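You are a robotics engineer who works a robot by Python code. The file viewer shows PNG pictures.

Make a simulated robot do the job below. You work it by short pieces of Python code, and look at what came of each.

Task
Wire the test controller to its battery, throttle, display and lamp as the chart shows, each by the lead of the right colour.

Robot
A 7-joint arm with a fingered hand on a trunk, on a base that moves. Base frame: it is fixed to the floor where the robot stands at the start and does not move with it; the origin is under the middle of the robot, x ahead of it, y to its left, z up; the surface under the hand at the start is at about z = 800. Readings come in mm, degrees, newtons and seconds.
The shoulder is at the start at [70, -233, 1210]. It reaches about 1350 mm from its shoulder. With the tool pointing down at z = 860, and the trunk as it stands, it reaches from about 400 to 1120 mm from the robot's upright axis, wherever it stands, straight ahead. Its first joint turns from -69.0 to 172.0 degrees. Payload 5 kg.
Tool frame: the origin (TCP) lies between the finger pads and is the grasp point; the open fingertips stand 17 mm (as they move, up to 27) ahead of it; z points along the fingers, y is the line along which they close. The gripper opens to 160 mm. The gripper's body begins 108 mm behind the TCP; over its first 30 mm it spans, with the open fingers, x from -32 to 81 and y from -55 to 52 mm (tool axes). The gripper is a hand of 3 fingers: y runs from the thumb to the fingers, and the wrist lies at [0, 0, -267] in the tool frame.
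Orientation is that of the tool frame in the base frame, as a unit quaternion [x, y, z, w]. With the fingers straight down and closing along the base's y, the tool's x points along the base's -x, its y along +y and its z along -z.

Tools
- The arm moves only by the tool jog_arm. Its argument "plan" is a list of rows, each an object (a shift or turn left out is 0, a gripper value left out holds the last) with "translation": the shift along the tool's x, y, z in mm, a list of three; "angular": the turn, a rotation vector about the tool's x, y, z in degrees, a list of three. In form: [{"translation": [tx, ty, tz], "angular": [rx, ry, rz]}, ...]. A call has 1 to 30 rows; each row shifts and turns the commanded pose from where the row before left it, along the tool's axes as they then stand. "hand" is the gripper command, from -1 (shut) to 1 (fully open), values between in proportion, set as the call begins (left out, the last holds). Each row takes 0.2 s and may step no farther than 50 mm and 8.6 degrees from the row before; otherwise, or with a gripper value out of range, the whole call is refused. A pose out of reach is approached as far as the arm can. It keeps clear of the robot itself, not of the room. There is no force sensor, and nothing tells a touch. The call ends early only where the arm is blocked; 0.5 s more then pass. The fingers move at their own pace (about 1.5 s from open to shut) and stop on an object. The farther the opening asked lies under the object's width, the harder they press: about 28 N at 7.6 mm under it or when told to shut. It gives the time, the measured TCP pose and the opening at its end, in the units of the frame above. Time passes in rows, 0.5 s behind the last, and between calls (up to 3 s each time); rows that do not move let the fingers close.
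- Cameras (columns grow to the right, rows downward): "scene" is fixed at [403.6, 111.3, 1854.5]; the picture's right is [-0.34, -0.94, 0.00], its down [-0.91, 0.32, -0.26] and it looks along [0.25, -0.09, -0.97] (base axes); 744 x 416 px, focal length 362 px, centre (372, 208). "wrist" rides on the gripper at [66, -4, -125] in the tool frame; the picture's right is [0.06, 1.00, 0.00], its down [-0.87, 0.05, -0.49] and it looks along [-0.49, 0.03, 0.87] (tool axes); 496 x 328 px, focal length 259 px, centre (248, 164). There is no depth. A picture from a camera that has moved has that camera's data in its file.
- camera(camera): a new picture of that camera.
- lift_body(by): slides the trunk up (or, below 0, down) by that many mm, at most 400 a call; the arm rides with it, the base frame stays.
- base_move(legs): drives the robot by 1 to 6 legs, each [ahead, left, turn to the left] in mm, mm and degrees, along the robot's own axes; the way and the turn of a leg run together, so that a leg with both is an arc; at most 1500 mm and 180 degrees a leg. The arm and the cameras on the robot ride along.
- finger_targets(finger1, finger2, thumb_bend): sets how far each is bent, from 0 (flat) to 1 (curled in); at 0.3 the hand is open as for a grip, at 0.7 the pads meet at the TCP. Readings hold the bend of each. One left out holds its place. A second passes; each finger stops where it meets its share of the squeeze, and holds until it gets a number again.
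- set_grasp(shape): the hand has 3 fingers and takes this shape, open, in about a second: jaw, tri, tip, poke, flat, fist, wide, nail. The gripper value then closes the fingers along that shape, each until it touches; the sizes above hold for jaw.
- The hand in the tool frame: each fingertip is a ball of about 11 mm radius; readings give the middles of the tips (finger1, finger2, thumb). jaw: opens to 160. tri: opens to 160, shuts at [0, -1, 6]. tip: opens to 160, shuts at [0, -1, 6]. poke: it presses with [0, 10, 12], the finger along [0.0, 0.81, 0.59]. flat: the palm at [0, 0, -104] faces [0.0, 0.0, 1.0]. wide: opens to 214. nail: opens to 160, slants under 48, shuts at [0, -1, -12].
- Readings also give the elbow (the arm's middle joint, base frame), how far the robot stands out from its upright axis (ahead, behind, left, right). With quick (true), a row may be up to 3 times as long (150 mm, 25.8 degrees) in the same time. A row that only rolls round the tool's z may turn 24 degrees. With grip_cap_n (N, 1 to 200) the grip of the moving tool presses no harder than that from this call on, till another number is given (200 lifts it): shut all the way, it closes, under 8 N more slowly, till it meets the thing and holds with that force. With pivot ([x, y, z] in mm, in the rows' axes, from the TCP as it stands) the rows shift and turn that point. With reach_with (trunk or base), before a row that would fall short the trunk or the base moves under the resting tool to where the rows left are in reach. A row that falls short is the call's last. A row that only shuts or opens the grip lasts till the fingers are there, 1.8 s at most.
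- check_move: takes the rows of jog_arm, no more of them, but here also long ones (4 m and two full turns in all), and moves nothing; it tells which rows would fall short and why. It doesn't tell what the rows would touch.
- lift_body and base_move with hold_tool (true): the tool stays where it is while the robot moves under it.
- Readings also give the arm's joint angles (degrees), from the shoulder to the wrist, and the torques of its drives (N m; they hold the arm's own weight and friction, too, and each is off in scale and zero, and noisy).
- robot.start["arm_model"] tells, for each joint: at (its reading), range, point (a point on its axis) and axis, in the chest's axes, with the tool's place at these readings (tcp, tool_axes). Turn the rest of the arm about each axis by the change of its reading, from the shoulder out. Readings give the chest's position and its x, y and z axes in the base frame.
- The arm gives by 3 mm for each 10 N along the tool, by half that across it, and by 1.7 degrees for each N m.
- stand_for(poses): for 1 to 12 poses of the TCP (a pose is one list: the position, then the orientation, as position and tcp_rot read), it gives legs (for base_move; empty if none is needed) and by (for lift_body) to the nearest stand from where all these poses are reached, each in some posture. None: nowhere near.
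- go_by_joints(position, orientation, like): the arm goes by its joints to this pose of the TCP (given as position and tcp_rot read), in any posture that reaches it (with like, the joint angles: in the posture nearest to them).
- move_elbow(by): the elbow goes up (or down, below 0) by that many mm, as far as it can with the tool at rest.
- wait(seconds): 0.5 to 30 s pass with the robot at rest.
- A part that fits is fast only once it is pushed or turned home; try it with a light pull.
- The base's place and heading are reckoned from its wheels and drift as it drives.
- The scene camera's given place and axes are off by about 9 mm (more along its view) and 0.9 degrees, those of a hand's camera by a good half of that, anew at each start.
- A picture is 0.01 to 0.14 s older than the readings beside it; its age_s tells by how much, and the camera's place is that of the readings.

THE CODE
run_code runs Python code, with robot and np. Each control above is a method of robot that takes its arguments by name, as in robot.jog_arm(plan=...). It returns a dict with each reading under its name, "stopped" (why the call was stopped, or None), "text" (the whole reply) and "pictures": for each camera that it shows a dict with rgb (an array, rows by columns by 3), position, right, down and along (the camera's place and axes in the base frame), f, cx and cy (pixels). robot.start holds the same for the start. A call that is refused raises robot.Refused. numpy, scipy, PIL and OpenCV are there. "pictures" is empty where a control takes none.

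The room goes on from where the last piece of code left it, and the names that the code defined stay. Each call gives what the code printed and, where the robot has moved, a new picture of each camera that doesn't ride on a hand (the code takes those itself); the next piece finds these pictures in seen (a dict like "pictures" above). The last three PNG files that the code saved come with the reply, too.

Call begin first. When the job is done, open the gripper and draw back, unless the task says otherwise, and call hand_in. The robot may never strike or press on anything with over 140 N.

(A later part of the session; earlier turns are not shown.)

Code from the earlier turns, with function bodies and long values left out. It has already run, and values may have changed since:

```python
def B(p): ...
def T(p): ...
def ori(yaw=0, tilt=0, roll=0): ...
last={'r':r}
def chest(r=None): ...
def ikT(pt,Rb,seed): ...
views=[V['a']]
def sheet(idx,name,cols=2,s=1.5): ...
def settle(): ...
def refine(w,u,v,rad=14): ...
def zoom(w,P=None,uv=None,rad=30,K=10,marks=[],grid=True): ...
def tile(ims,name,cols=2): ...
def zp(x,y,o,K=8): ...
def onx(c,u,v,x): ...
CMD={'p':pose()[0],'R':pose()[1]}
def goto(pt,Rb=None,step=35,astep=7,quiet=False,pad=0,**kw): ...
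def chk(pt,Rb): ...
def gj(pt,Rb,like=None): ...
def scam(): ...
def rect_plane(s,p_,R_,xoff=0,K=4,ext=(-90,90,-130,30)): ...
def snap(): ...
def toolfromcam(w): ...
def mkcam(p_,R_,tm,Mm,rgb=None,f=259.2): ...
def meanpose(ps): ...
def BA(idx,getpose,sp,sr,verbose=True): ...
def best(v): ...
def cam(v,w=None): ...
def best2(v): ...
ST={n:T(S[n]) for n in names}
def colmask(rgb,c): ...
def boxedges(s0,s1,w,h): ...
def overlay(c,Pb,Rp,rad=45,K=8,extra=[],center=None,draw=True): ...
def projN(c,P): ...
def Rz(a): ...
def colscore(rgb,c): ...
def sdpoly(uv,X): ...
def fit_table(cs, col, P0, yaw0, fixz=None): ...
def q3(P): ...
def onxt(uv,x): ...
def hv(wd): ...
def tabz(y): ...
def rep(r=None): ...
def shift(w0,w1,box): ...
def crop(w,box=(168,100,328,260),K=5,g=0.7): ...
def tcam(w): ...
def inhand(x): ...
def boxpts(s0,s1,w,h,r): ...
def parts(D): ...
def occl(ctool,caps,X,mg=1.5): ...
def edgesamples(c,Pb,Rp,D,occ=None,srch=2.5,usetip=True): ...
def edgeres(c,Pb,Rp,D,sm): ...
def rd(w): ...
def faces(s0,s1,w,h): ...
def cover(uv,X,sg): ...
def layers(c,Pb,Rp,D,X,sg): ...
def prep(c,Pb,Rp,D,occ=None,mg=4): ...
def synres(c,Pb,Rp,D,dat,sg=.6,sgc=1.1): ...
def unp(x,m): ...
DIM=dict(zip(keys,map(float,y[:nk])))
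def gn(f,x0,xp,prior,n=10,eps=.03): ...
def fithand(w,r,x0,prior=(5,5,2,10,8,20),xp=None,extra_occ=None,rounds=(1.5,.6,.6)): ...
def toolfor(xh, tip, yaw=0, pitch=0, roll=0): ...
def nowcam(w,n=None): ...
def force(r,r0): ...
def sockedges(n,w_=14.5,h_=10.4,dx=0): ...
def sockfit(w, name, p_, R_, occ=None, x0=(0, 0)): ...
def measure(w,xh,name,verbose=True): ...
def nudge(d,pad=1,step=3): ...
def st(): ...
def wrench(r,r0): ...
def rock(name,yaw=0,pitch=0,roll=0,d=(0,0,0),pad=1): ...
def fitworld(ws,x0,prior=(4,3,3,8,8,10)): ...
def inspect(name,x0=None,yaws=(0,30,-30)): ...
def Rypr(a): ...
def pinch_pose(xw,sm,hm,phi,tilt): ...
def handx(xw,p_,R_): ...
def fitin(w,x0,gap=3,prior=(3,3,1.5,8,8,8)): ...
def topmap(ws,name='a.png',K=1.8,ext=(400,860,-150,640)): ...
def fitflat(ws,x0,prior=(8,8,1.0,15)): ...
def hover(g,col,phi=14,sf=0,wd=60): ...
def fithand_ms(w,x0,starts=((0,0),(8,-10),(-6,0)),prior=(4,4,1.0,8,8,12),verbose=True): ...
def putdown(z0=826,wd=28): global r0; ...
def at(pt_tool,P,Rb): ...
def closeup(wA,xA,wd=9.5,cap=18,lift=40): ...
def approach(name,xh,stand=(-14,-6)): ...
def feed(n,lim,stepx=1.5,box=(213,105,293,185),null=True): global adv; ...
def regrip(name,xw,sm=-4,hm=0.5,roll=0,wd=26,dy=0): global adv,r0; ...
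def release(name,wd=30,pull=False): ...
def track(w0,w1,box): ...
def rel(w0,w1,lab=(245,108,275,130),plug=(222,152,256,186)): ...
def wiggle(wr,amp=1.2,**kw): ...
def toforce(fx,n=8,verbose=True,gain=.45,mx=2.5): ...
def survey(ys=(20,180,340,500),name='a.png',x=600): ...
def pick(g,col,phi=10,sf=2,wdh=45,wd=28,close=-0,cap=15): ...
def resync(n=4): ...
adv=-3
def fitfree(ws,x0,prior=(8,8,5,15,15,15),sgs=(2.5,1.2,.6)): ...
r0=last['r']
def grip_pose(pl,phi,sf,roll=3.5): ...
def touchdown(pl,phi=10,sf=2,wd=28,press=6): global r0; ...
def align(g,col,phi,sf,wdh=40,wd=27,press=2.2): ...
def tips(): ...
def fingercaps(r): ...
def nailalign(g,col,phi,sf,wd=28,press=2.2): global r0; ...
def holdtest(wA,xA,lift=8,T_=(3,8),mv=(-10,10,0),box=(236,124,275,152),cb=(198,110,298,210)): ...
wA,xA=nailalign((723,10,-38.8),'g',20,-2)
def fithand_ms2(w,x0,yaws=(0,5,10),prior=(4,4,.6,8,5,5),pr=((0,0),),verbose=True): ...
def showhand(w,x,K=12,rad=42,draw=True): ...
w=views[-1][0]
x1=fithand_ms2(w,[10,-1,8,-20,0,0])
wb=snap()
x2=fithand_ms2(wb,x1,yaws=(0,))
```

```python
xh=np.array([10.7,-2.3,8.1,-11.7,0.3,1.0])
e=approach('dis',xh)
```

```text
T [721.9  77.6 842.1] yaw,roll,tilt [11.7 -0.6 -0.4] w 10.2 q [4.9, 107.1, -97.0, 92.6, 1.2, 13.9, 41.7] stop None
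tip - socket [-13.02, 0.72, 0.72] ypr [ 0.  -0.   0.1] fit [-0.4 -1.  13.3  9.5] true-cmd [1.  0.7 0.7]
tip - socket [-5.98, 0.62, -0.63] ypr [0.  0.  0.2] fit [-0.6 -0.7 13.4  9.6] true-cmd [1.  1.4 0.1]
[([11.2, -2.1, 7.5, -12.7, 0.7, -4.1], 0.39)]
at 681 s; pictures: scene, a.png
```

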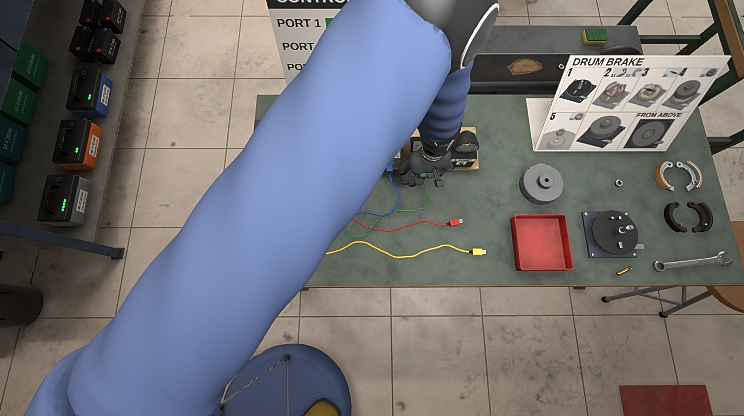

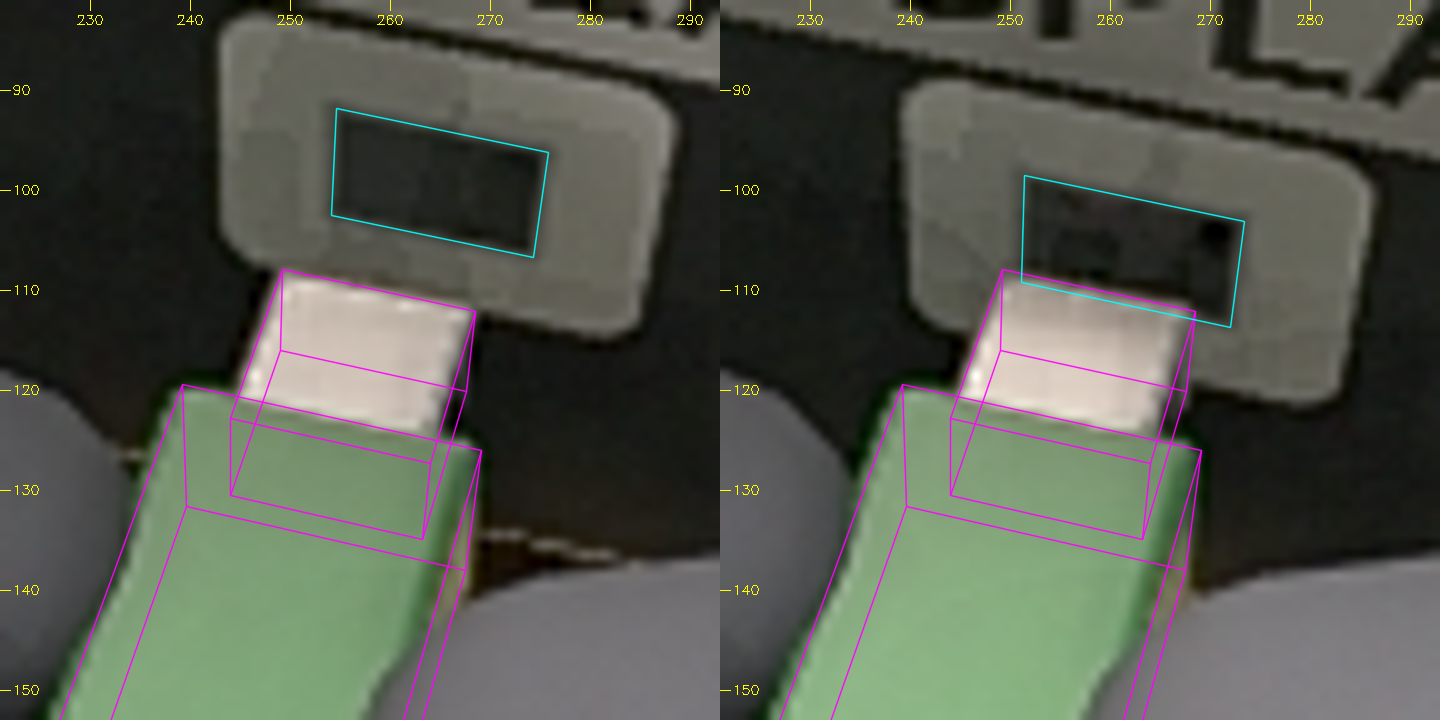

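```python
def feed(n,lim,stepx=1.5,box=(213,88,293,178),null=True,tb=(226,148,262,186),maxshift=2.5,fz0=0):
    global adv
    ims=[];w0=views[-1][0]
    for i in range(n):
        F=force(last['r'],r0)
        dy=np.clip(-.3*F[1],-.3,.3) if abs(F[1])>.7 else 0;dz=np.clip(-.12*(F[2]-fz0),-.3,.3) if abs(F[2]-fz0)>1.5 else 0
        nudge([stepx,dy*null,dz*null]);adv+=stepx;F=force(last['r'],r0);w=snap();sh=track(w0,w,tb)
        print(round(adv,1),'F',F,'j7',round(last['r']['joint torques'][6]-r0['joint torques'][6],2),'cmd',T(CMD['p']),'shift',sh);ims.append(crop(w,box,4))
        if F[0]>lim or np.abs(sh).max()>maxshift: break
    tile(ims,'a.png',4)
nudge([3,-0.7,0]);r0=last['r'];adv=-3;snap()
feed(9,5)
```

```text
-1.5 F [0.2 0.  0.2] j7 0.06 cmd [732.7  76.1 841.2] shift [0. 0.]
0.0 F [ 0.5 -0.2  0.3] j7 0.05 cmd [734.2  76.1 841.2] shift [0.  0.1]
1.5 F [ 2.1 -0.8  1.9] j7 0.03 cmd [735.7  76.1 841.2] shift [-0.2  0.8]
3.0 F [ 3.5 -0.2  1.5] j7 0.12 cmd [737.2  76.3 841. ] shift [-0.4  1.1]
4.5 F [ 4.9 -0.8  1.5] j7 0.1 cmd [738.7  76.3 840.8] shift [-0.5  1.6]
6.0 F [ 5.4 -0.6  1.8] j7 0.1 cmd [740.2  76.6 840.6] shift [-0.5  2. ]
at 685 s; pictures: scene, a.png
```

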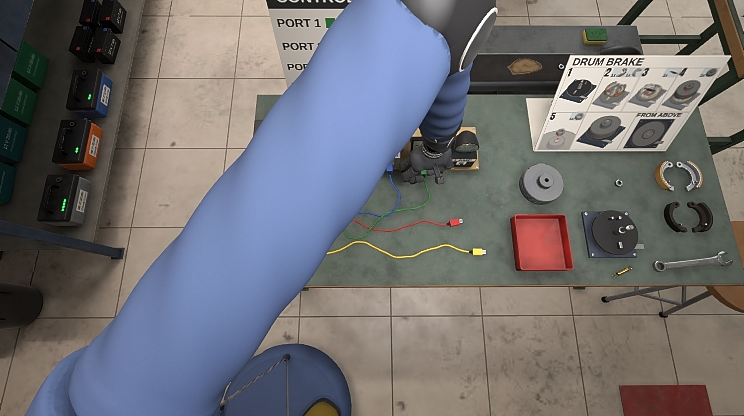

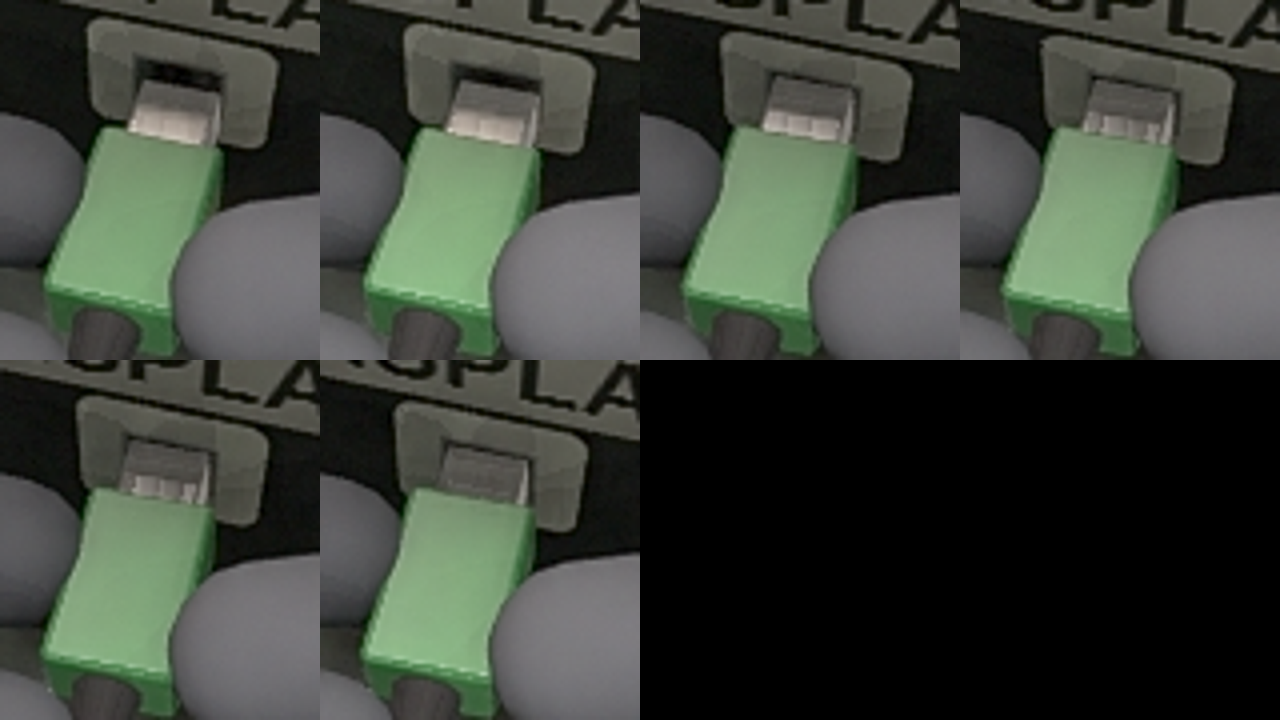

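```python
last['r']=robot.jog_arm(plan=[{}]*3,hand=-1,grip_cap_n=11);print(tips())
nudge([0,0,-1.0]);w=snap();print(force(last['r'],r0),track(views[-2][0],w,(226,148,262,186)))
feed(5,7.5,stepx=1.2,fz0=-1)
```

```text
[[13.3, -11.6], [15.0, -12.5], [-18.1, -12.7]]
[ 5.5 -0.1  2.6] [-0.5 -0.1]
7.2 F [ 7.1 -1.1  1.8] j7 0.09 cmd [741.4  76.6 839.3] shift [-0.2  0.4]
8.4 F [7.  0.2 2.3] j7 0.13 cmd [742.6  76.9 839. ] shift [0.  0.5]
9.6 F [ 8.7 -0.3  3.2] j7 0.11 cmd [743.8  76.9 838.7] shift [-0.1  0.8]
at 687 s; pictures: scene, a.png
```

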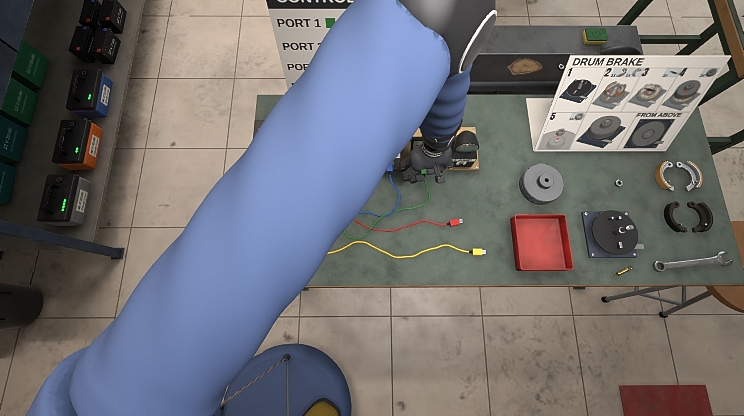

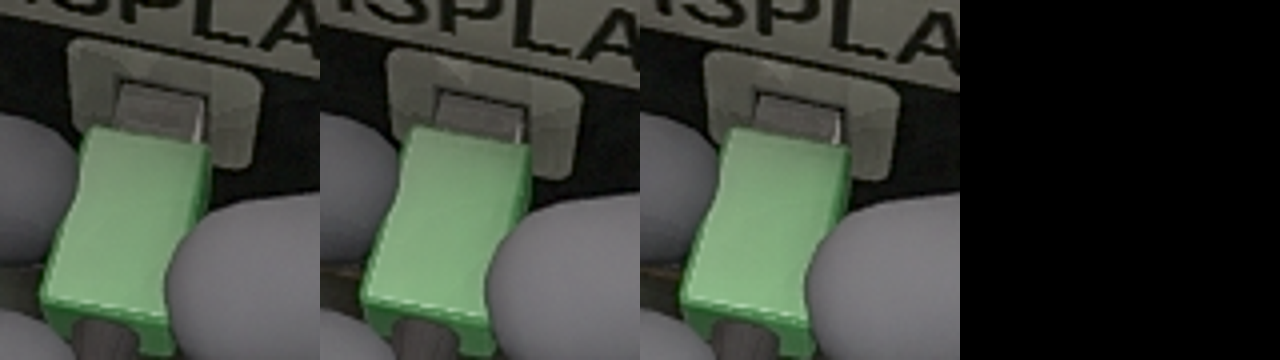

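```python
last['r']=robot.jog_arm(plan=[{}]*3,hand=-1,grip_cap_n=15);print(tips());snap()
feed(6,13,stepx=1.3,null=False)
```

```text
[[13.3, -11.6], [15.0, -12.5], [-17.7, -13.1]]
10.9 F [10.7 -0.6  3.6] j7 0.07 cmd [745.1  76.9 838.7] shift [-0.1  0.1]
12.2 F [11.7 -0.3  3.8] j7 0.08 cmd [746.4  76.9 838.7] shift [0.  0.4]
13.5 F [12.   0.1  5. ] j7 0.14 cmd [747.7  76.9 838.7] shift [0.1 0.4]
14.8 F [13.3  0.1  5.5] j7 0.16 cmd [749.   76.9 838.7] shift [0.1 0.6]
at 690 s; pictures: scene, a.png
```

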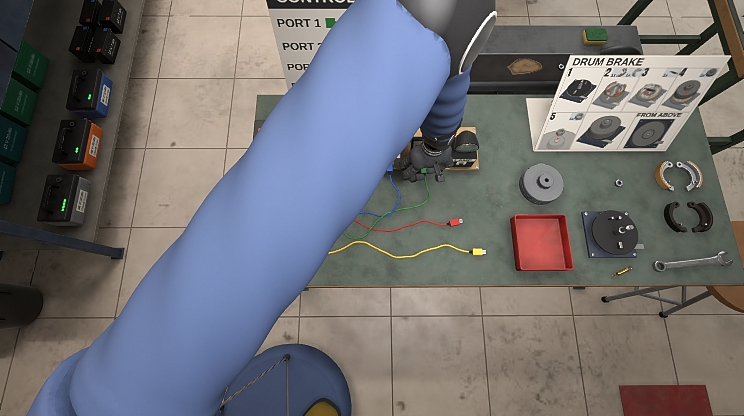

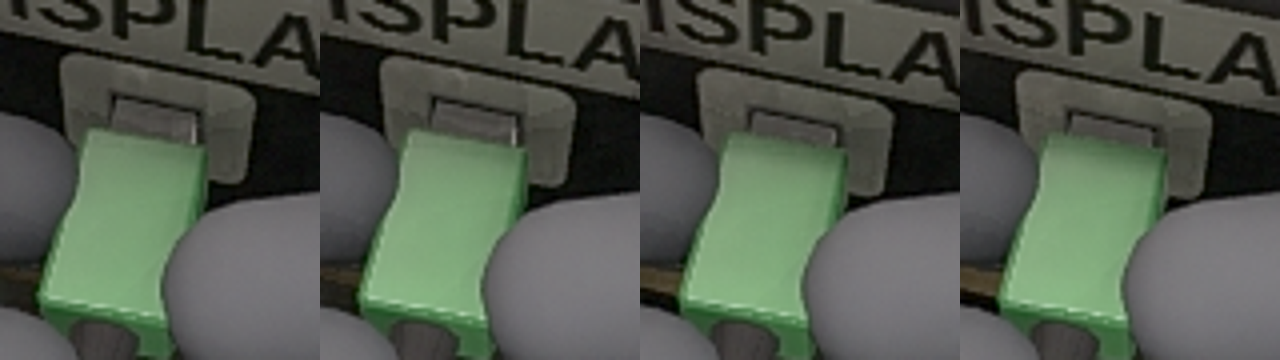

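```python
nudge([0,0,-.5]);snap()
feed(8,20,stepx=1.3,null=False)
```

```text
16.1 F [16.4 -0.6  3. ] j7 0.02 cmd [750.3  76.9 838.2] shift [-0.1  0.1]
17.4 F [18.3 -0.9  4.2] j7 0.08 cmd [751.6  76.9 838.2] shift [-0.2  0.9]
18.7 F [18.4 -1.4  4.4] j7 0.09 cmd [752.9  76.9 838.2] shift [-0.2  1.6]
20.0 F [19.  -0.2  4.6] j7 0.08 cmd [754.2  76.9 838.2] shift [-0.1  3.1]
at 693 s; pictures: scene, a.png
```

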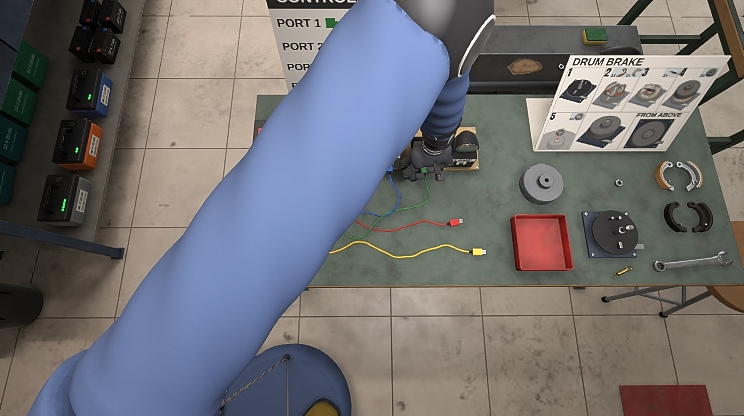

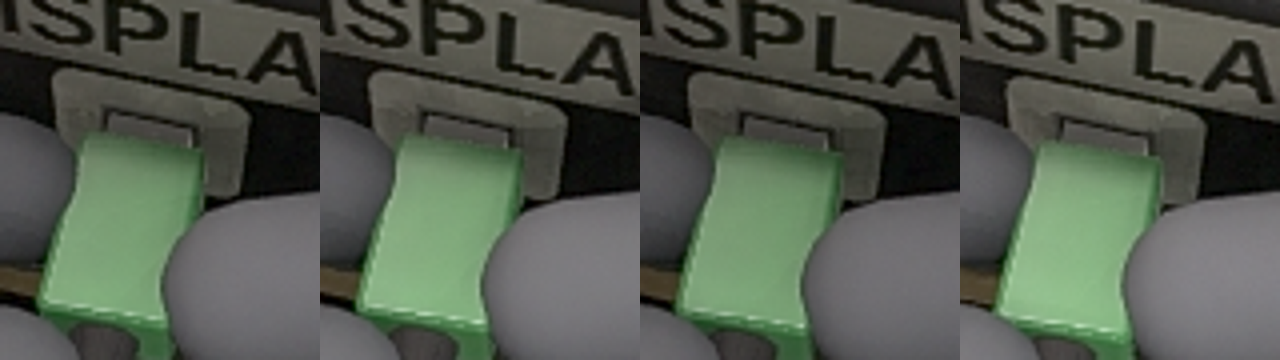

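```python
toforce(6);nudge([0,0,2]);st();toforce(0.5)
last['r']=robot.jog_arm(plan=[{}]*4,hand=hv(30));st()
nudge([-6,0,30],step=8);goto([700,78,900],ori(0,0),step=12,astep=4,quiet=True)
last['r']=robot.set_grasp(shape='jaw')
xw=inspect('dis',[753,77.6,849,0,3,0])
```

```text
[746.7  76.9 838.2] F [6.5 1.1 0.3] err [-0.7 -1.8  1.9] rot [ 0.3 -0.  -0. ] w 9.7 dtq [3.54, 2.09, 4.0, -4.6, 1.68, -1.2, 0.01]
F [3.4 1.6 3.8] err [-1.3 -1.6 -0.5] rot [ 0.4  0.  -0. ] w 9.0 dtq [2.49, 3.6, 2.44, -2.36, 1.24, -0.51, 0.03]
[745.4  76.6 840.2] F [1.1 1.4 2.8] err [-0.3 -1.3 -0.3] rot [ 0.4  0.1 -0. ] w 9.0 dtq [0.83, 1.63, 1.58, -1.03, 0.68, -0.03, 0.05]
F [0.  0.4 1.2] err [-0.5 -0.2  1. ] rot [ 0.3 -0.  -0. ] w 29.5 dtq [0.07, 0.24, 0.06, -0.62, 0.14, 0.08, 0.06]
dis [751.9  76.2 850.6   2.8   2.   -1.4] gap 5.5
at 708 s; pictures: scene, a.png
```

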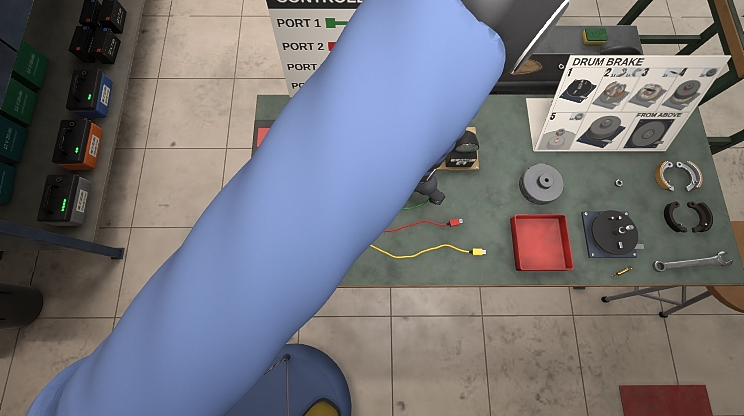

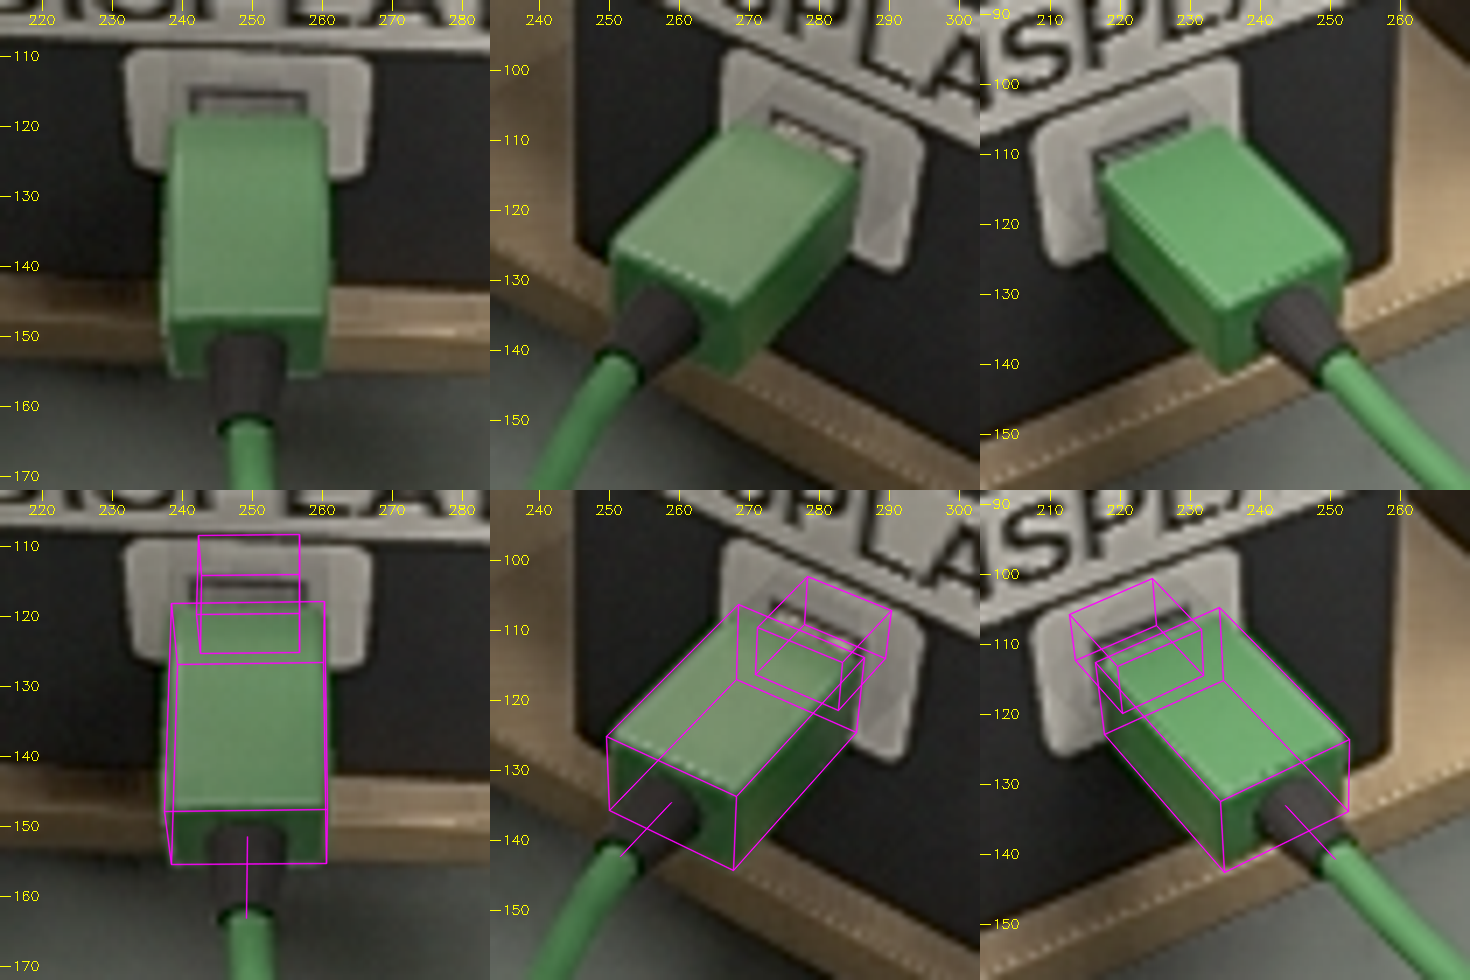

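```python
def regrip(name,xw,sm=-4,hm=0.3,roll=0,wd=26,dy=0,cap=18):
    global r0,adv
    Pg,Rg2=pinch_pose([xw[0],xw[1]+dy,xw[2],xw[3]*.5,xw[4]*.5,roll],sm,hm,22,16)
    goto([700,ST[name][1],890],Rg2,step=15,astep=5,hand=hv(wd),pad=3,quiet=True)
    goto(Pg+[0,0,30],Rg2,step=10,quiet=True);resync(3)
    goto(Pg+[0,0,12],Rg2,step=6,pad=1,quiet=True);r0=last['r']
    for i in range(3):
        nudge([0,0,-4]);F=force(last['r'],r0);print('down',F)
        if abs(F[1])>2 or abs(F[2])>7: break
    r0=last['r'];w1=snap();adv=0
    last['r']=robot.jog_arm(plan=[{}]*5,hand=-1,grip_cap_n=cap);st();print(last['r']['fingertips']);w2=snap()
    tile([crop(w_,(188,100,308,220),5) for w_ in (w1,w2)],'b.png')
def push2(n,lim,stepx=1.4,lab=(245,108,275,128)):
    global adv
    ims=[];w0=views[-1][0]
    for i in range(n):
        F=force(last['r'],r0);dy=np.clip(-.3*F[1],-.3,.3) if abs(F[1])>.8 else 0
        nudge([stepx,dy,0]);adv+=stepx;F=force(last['r'],r0);w=snap()
        print(round(adv,1),'F',F,'j7',round(last['r']['joint torques'][6]-r0['joint torques'][6],2),'plug',track(w0,w,(222,152,256,186)),'rel',rel(w0,w,lab));ims.append(crop(w,(208,105,298,195),4))
        if F[0]>lim: break
    tile(ims,'a.png',4)
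regrip('dis',[753,76.8,849.3,2.8,2,0])
push2(12,16)
```

```text
resync [2.  0.3 1.1] [ 0.  -0.  -0.2]
down [-1.   0.2  1.9]
down [-0.8  0.1  2.4]
down [-0.1  0.   0.1]
F [-0.8  0.1  2. ] err [-1.2 -0.7 -1.2] rot [ 0.  -0.2  0.1] w 6.8 dtq [0.03, 1.57, -0.22, 0.59, -0.02, 0.0, -0.09]
[[15.3, 7.7, 5.8], [-14.9, 13.7, 5.3], [-0.6, -18.3, 4.9]]
1.4 F [1.1 0.8 0.6] j7 -0.09 plug [ 0.  -0.1] rel [0.0, 0.5]
2.8 F [ 3.1  0.9 -0.4] j7 -0.08 plug [-0.2 -0.1] rel [0.12, 0.25]
4.2 F [ 6.  -0.4  0.8] j7 -0.08 plug [-0.9  0. ] rel [-0.12, -0.25]
5.6 F [ 7.7 -0.4  1.2] j7 -0.07 plug [-1.4 -0.2] rel [-0.12, 0.75]
7.0 F [10.1 -0.6 -0. ] j7 -0.09 plug [-2.  -0.2] rel [0.12, 0.5]
8.4 F [10.2 -1.   1.5] j7 -0.05 plug [-2.1 -0.2] rel [0.12, 0.88]
9.8 F [11.8 -0.3  1.6] j7 -0.06 plug [-2.2 -0.1] rel [0.0, 1.12]
11.2 F [13.2  0.3  4.1] j7 -0.09 plug [-3.  0.] rel [-0.12, 1.12]
12.6 F [15.3 -0.5  2.3] j7 -0.03 plug [-3.5  0. ] rel [0.0, 1.25]
14.0 F [17.  -0.5  2. ] j7 -0.08 plug [-4.1  0. ] rel [-0.12, 1.25]
at 727 s; pictures: scene, b.png, a.png
```

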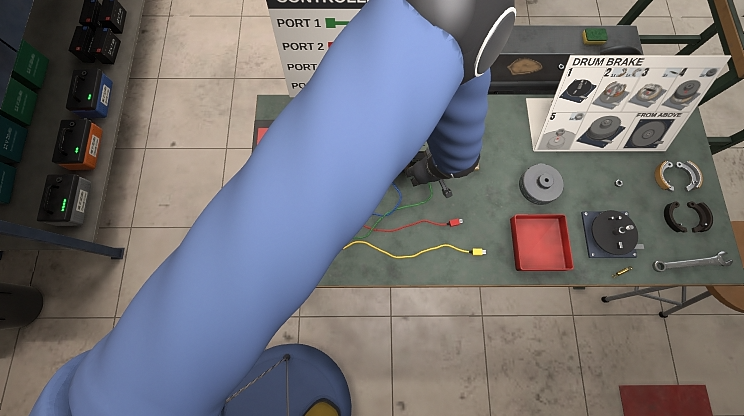

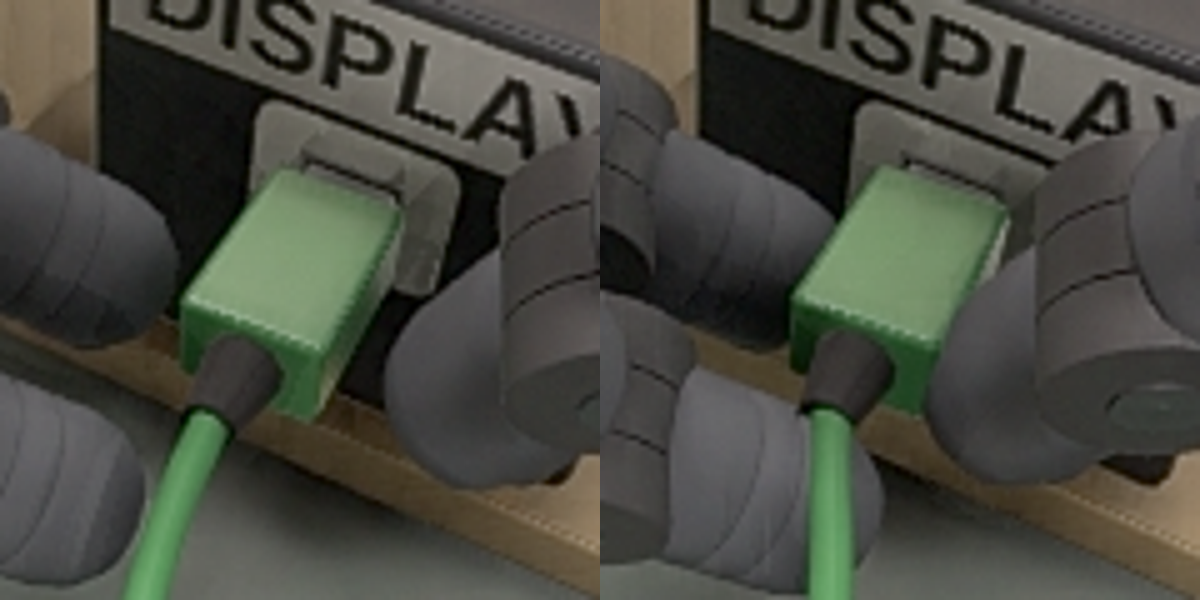

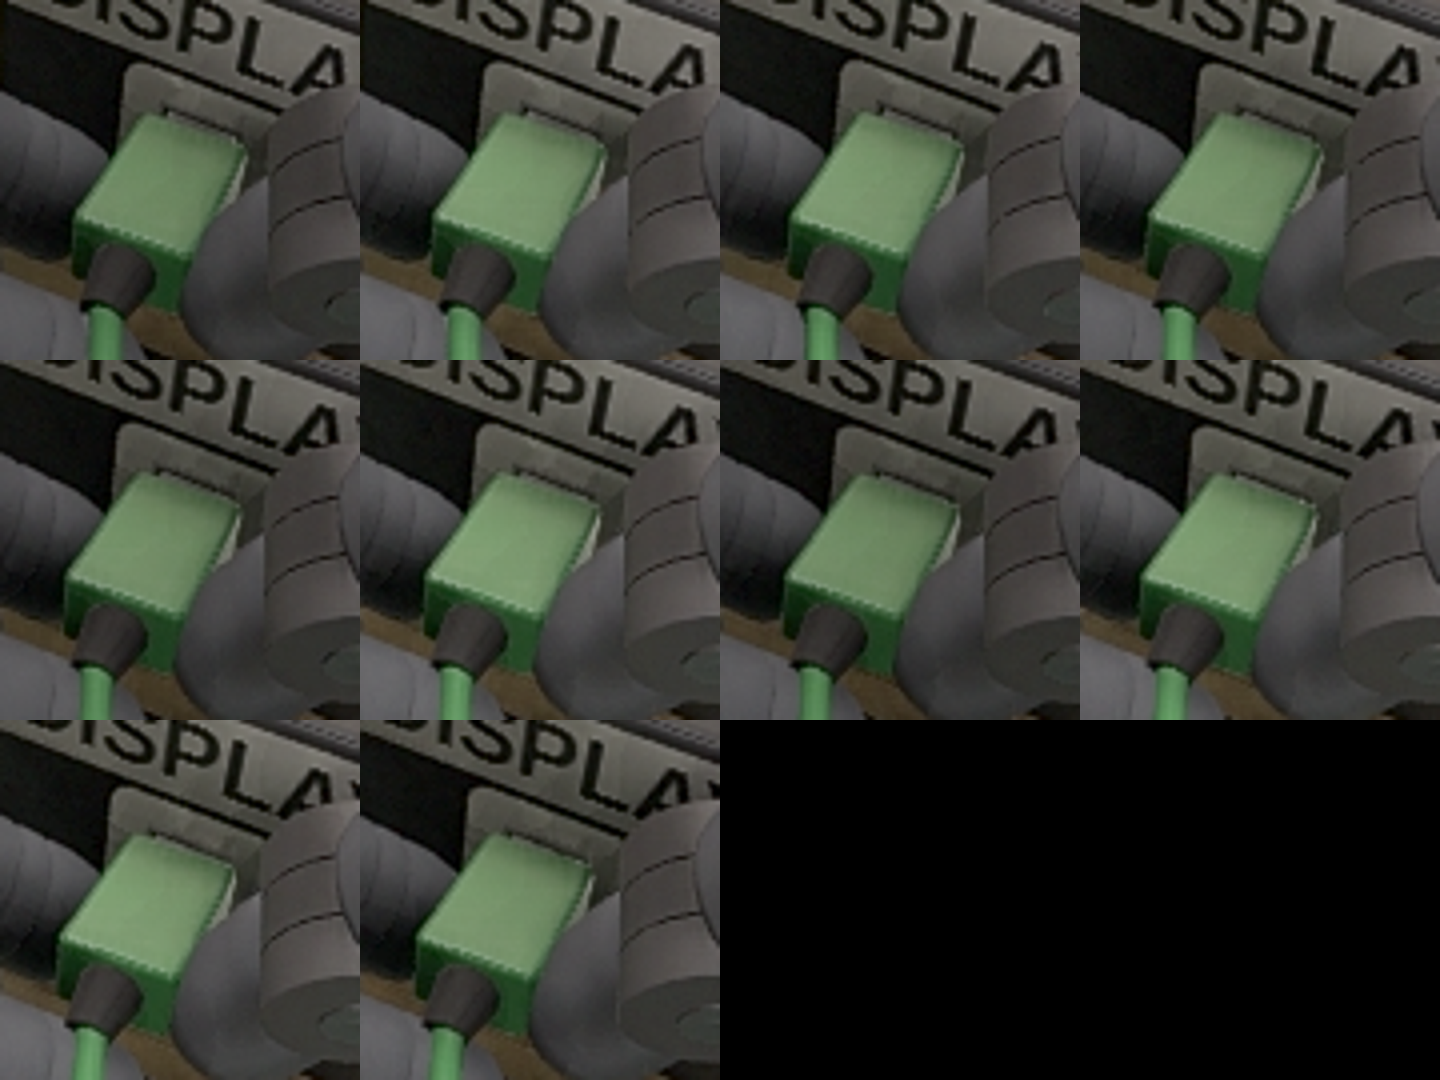

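```python
import inspect as _insp
w=snap();st();tile([crop(w,(188,90,308,210),6)],'a.png')
from PIL import Image
Image.fromarray(w['rgb']).resize((992,656),Image.LANCZOS).save('b.png')
```

```text
F [17.  -0.5  2. ] err [-10.3  -3.3  -2.2] rot [ 0.2  0.2 -0.1] w 7.4 dtq [7.74, 11.55, 8.15, -16.0, 3.52, -3.33, -0.08]
at 727 s; pictures: a.png, b.png
```

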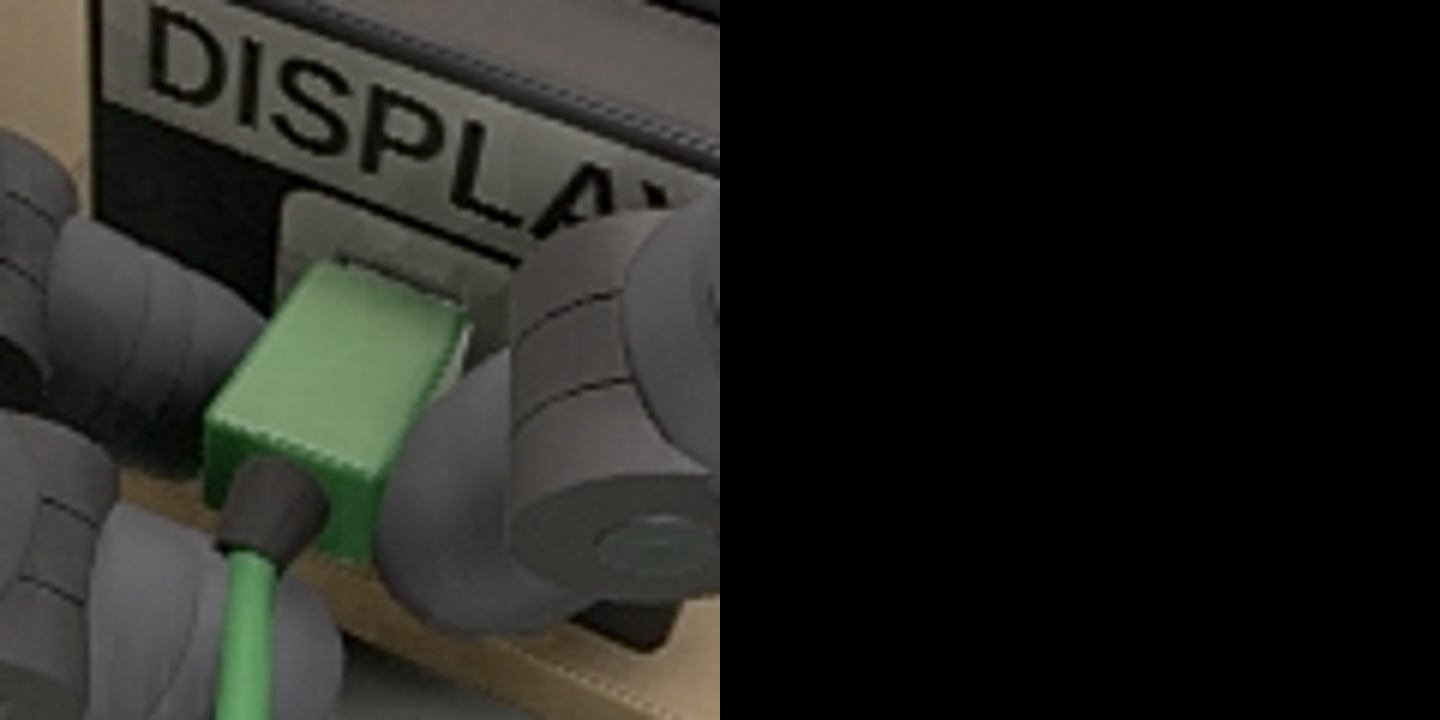

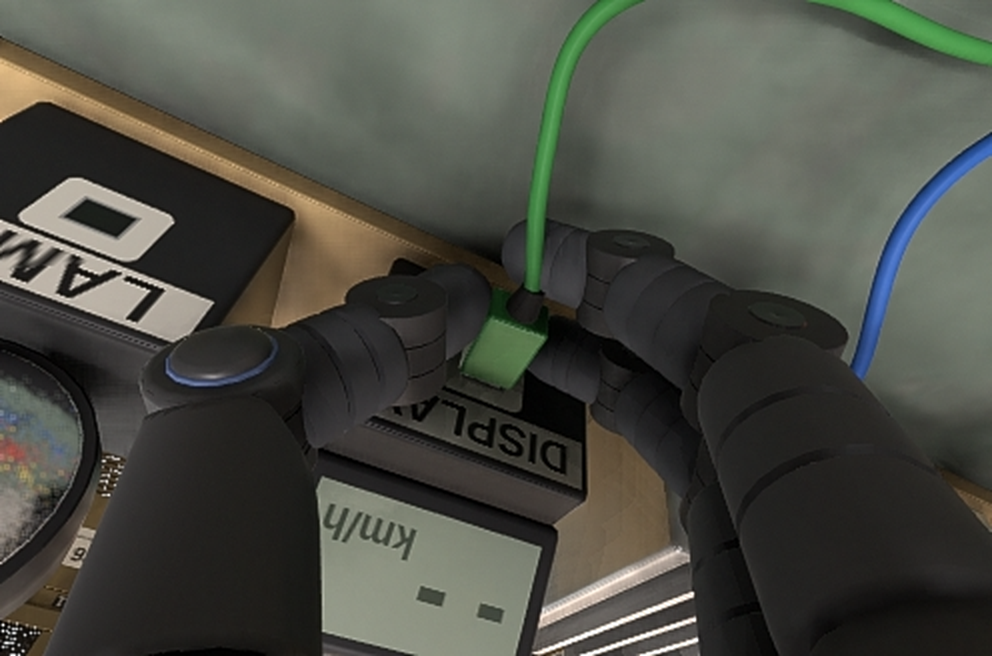

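```python
wr=snap();wiggle(wr,lab=(245,108,275,128));w=snap();st();print(last['r']['fingertips']);print({k:v for k,v in last['r'].items() if 'bend' in k or 'finger' in k})
tile([crop(w_,(188,90,308,210),5) for w_ in (wr,w)],'a.png')
```

```text
[0, 0, 1.2] [16.6 -1.   5. ] [-0.12, 0.5]
[0, 0, -2.4] [17.4 -0.9  2.2] [0.12, -0.25]
[0, 0, 1.2] [15.2 -0.1  4. ] [-0.12, 1.75]
[0, 1.2, 0] [14.9  1.5  0.8] [0.0, 1.88]
[0, -2.4, 0] [13.7  0.1  1.9] [-0.12, 1.75]
[0, 1.2, 0] [14.4  0.3  2. ] [0.0, 1.75]
F [14.4  0.3  2. ] err [-8.5 -1.6 -2.6] rot [ 0.1  0.2 -0.2] w 7.4 dtq [7.35, 10.63, 7.8, -13.11, 3.17, -2.7, -0.06]
[[15.7, 7.9, 6.9], [-15.2, 16.3, 6.8], [0.1, -14.8, 3.7]]
{'bend': [0.71, 0.67, 0.67], 'fingertips': [[15.7, 7.9, 6.9], [-15.2, 16.3, 6.8], [0.1, -14.8, 3.7]]}
at 730 s; pictures: scene, a.png
```

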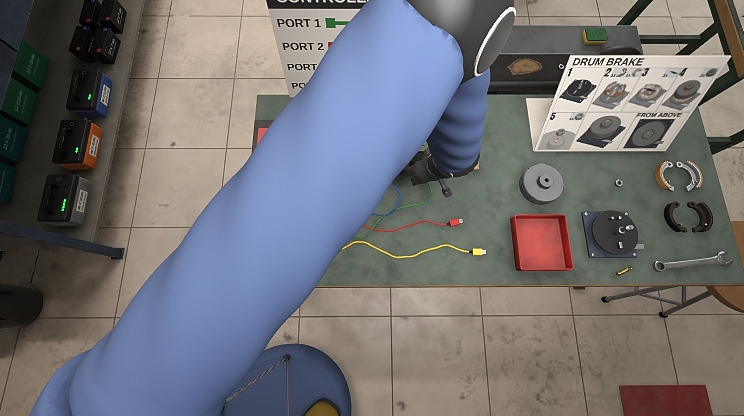

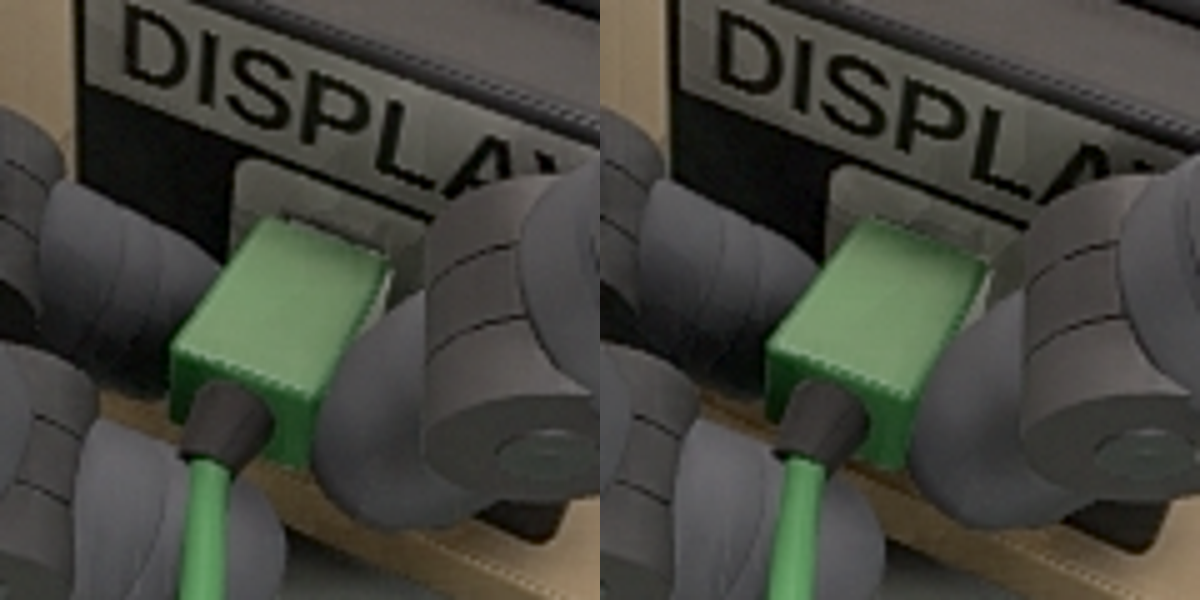

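```python
lab=(245,108,275,128)
toforce(18);w=snap();print(rel(wr,w,lab))
for d in ([0,0,-1.2],[0,0,2.4],[0,0,-1.2]):
    nudge(d);w=snap();print(d,force(last['r'],r0),rel(wr,w,lab))
toforce(19);w=snap();print(rel(wr,w,lab))
for d in ([0,0,-1.2],[0,0,2.4],[0,0,-1.2]):
    nudge(d);w=snap();print(d,force(last['r'],r0),rel(wr,w,lab))
tile([crop(w_,(188,90,308,210),5) for w_ in (wr,w)],'a.png')
```

```text
[757.8  73.7 852.7] F [17.7  0.1  4.1] err [-11.   -0.9  -3.6] rot [ 0.1  0.1 -0.1] w 7.4 dtq [7.91, 13.13, 9.34, -17.18, 4.01, -3.46, -0.1]
[-0.62, 1.62]
[0, 0, -1.2] [18.7 -1.1  4.7] [-0.5, 1.12]
[0, 0, 2.4] [16.4 -1.8 10.7] [-0.5, 2.0]
[0, 0, -1.2] [17.5 -1.6  8.6] [-0.38, 1.88]
[759.1  74.3 852.7] F [18.9 -0.6  6.3] err [-11.7  -2.8  -2.2] rot [ 0.1  0.3 -0.2] w 7.0 dtq [8.4, 16.36, 9.69, -18.69, 4.17, -3.98, -0.16]
[-0.25, 1.88]
[0, 0, -1.2] [18.5 -0.3  5.1] [0.0, 1.62]
[0, 0, 2.4] [17.9 -1.9 11.6] [0.12, 2.0]
[0, 0, -1.2] [17.8 -0.7  9. ] [0.25, 2.38]
at 735 s; pictures: scene, a.png
```

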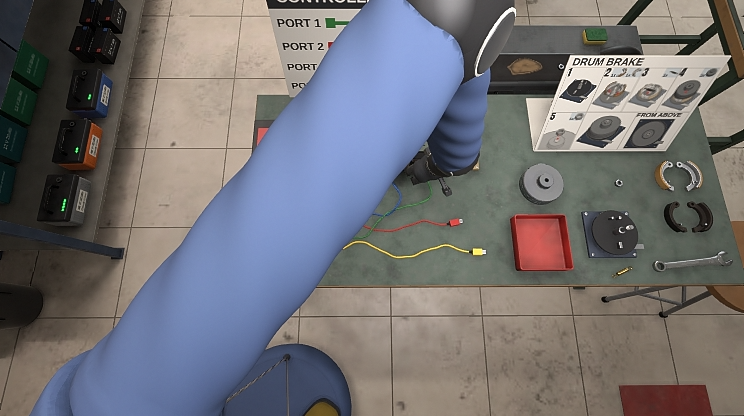

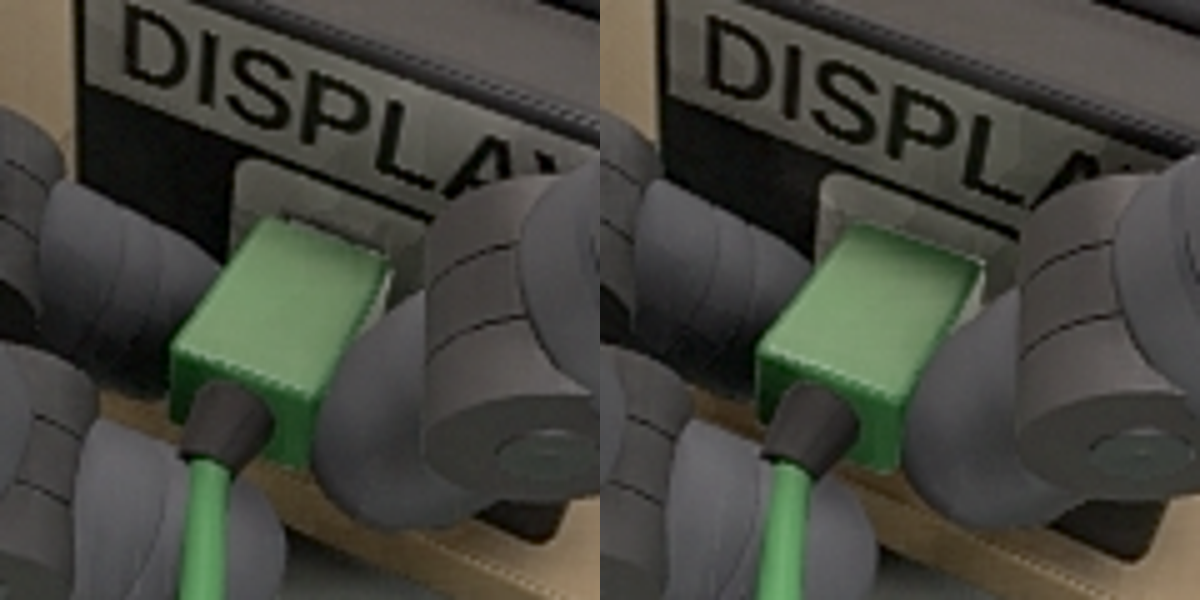

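```python
release('dis');xw=inspect('dis',[757,77.6,849.9,0,1,0])
```

```text
[748.2  73.6 852.7] F [0.6 1.4 2.9] err [-2.2 -0.5 -2.2] rot [ 0.3 -0.2 -0.3] w 6.6 dtq [0.89, 2.37, 1.6, -0.61, 0.73, -0.06, -0.18]
F [-0.5 -0.1  1. ] err [-1.3 -0.2 -1. ] rot [ 0.3 -0.2  0.2] w 29.9 dtq [0.09, 1.4, -0.01, -0.35, -0.09, 0.05, -0.05]
dis [756.3  77.1 852.3   2.1  -2.4  -0.8] gap 1.1
at 749 s; pictures: scene, a.png
```

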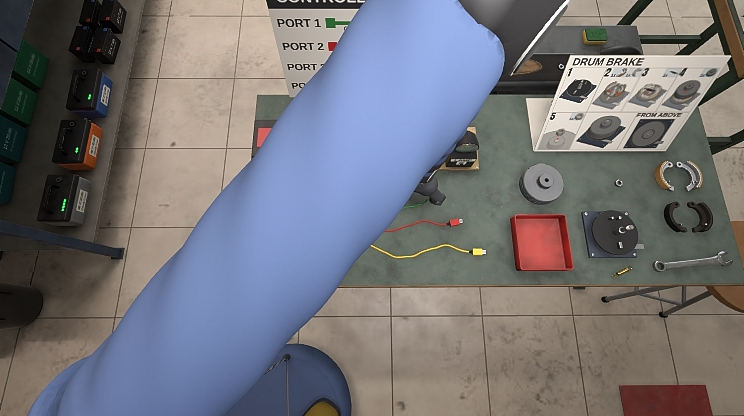

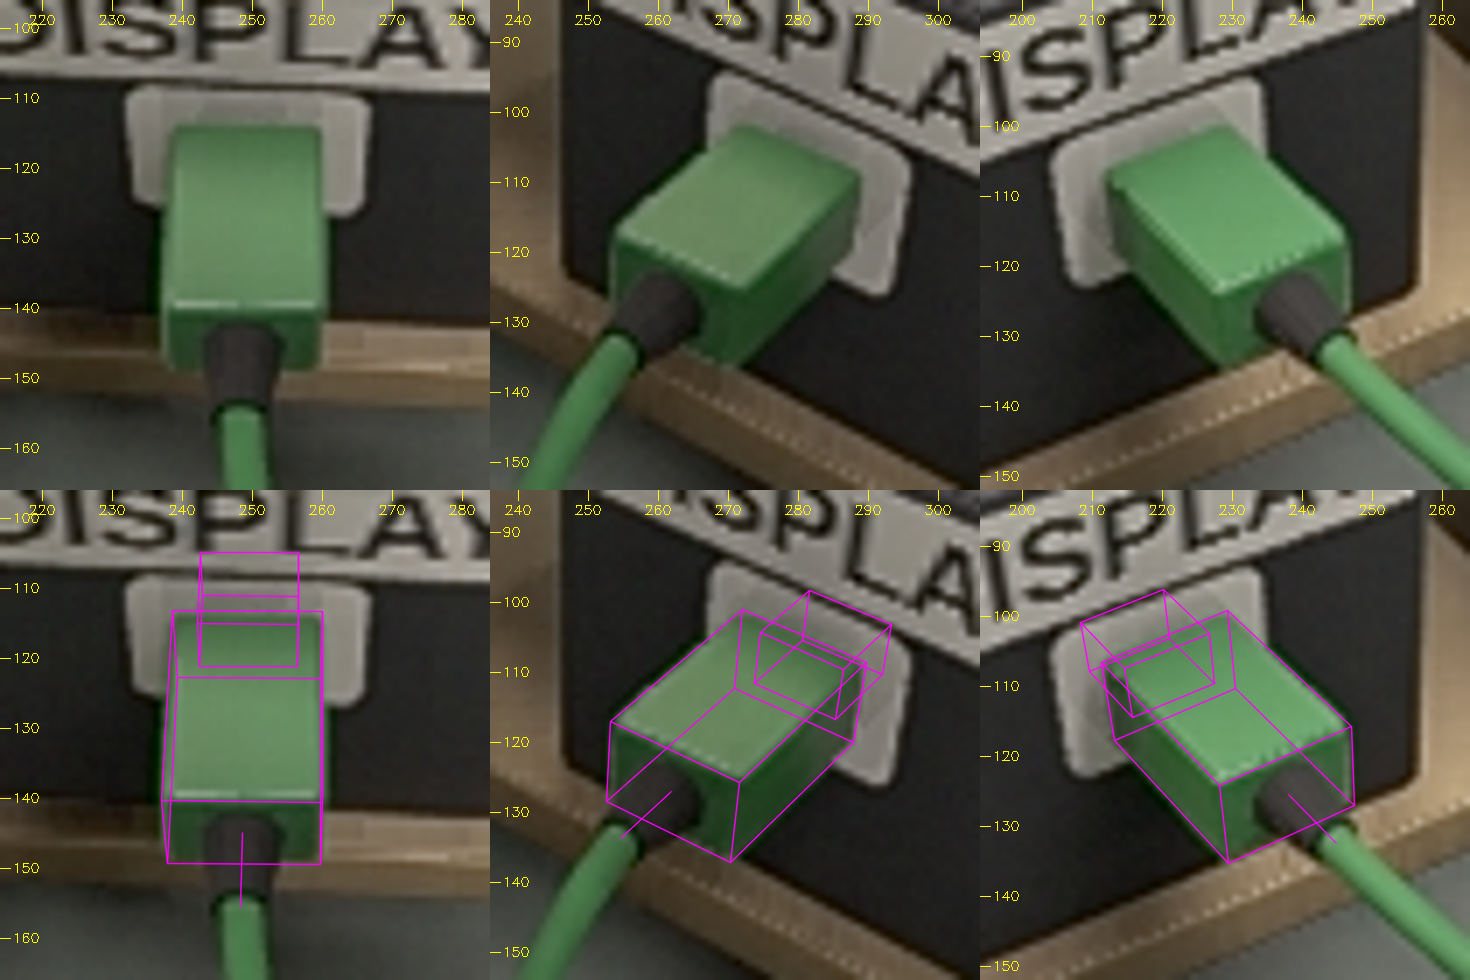

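```python
ws=survey(ys=(-20,160,340,520),x=610)
```

```text
T [608.4 521.8 973.9] yaw,roll,tilt [ 0.1 -0.  -8.1] w 160.3 q [-1.4, 110.6, -43.1, 127.3, -43.3, 0.9, 81.6] stop None
at 758 s; pictures: scene, a.png
```

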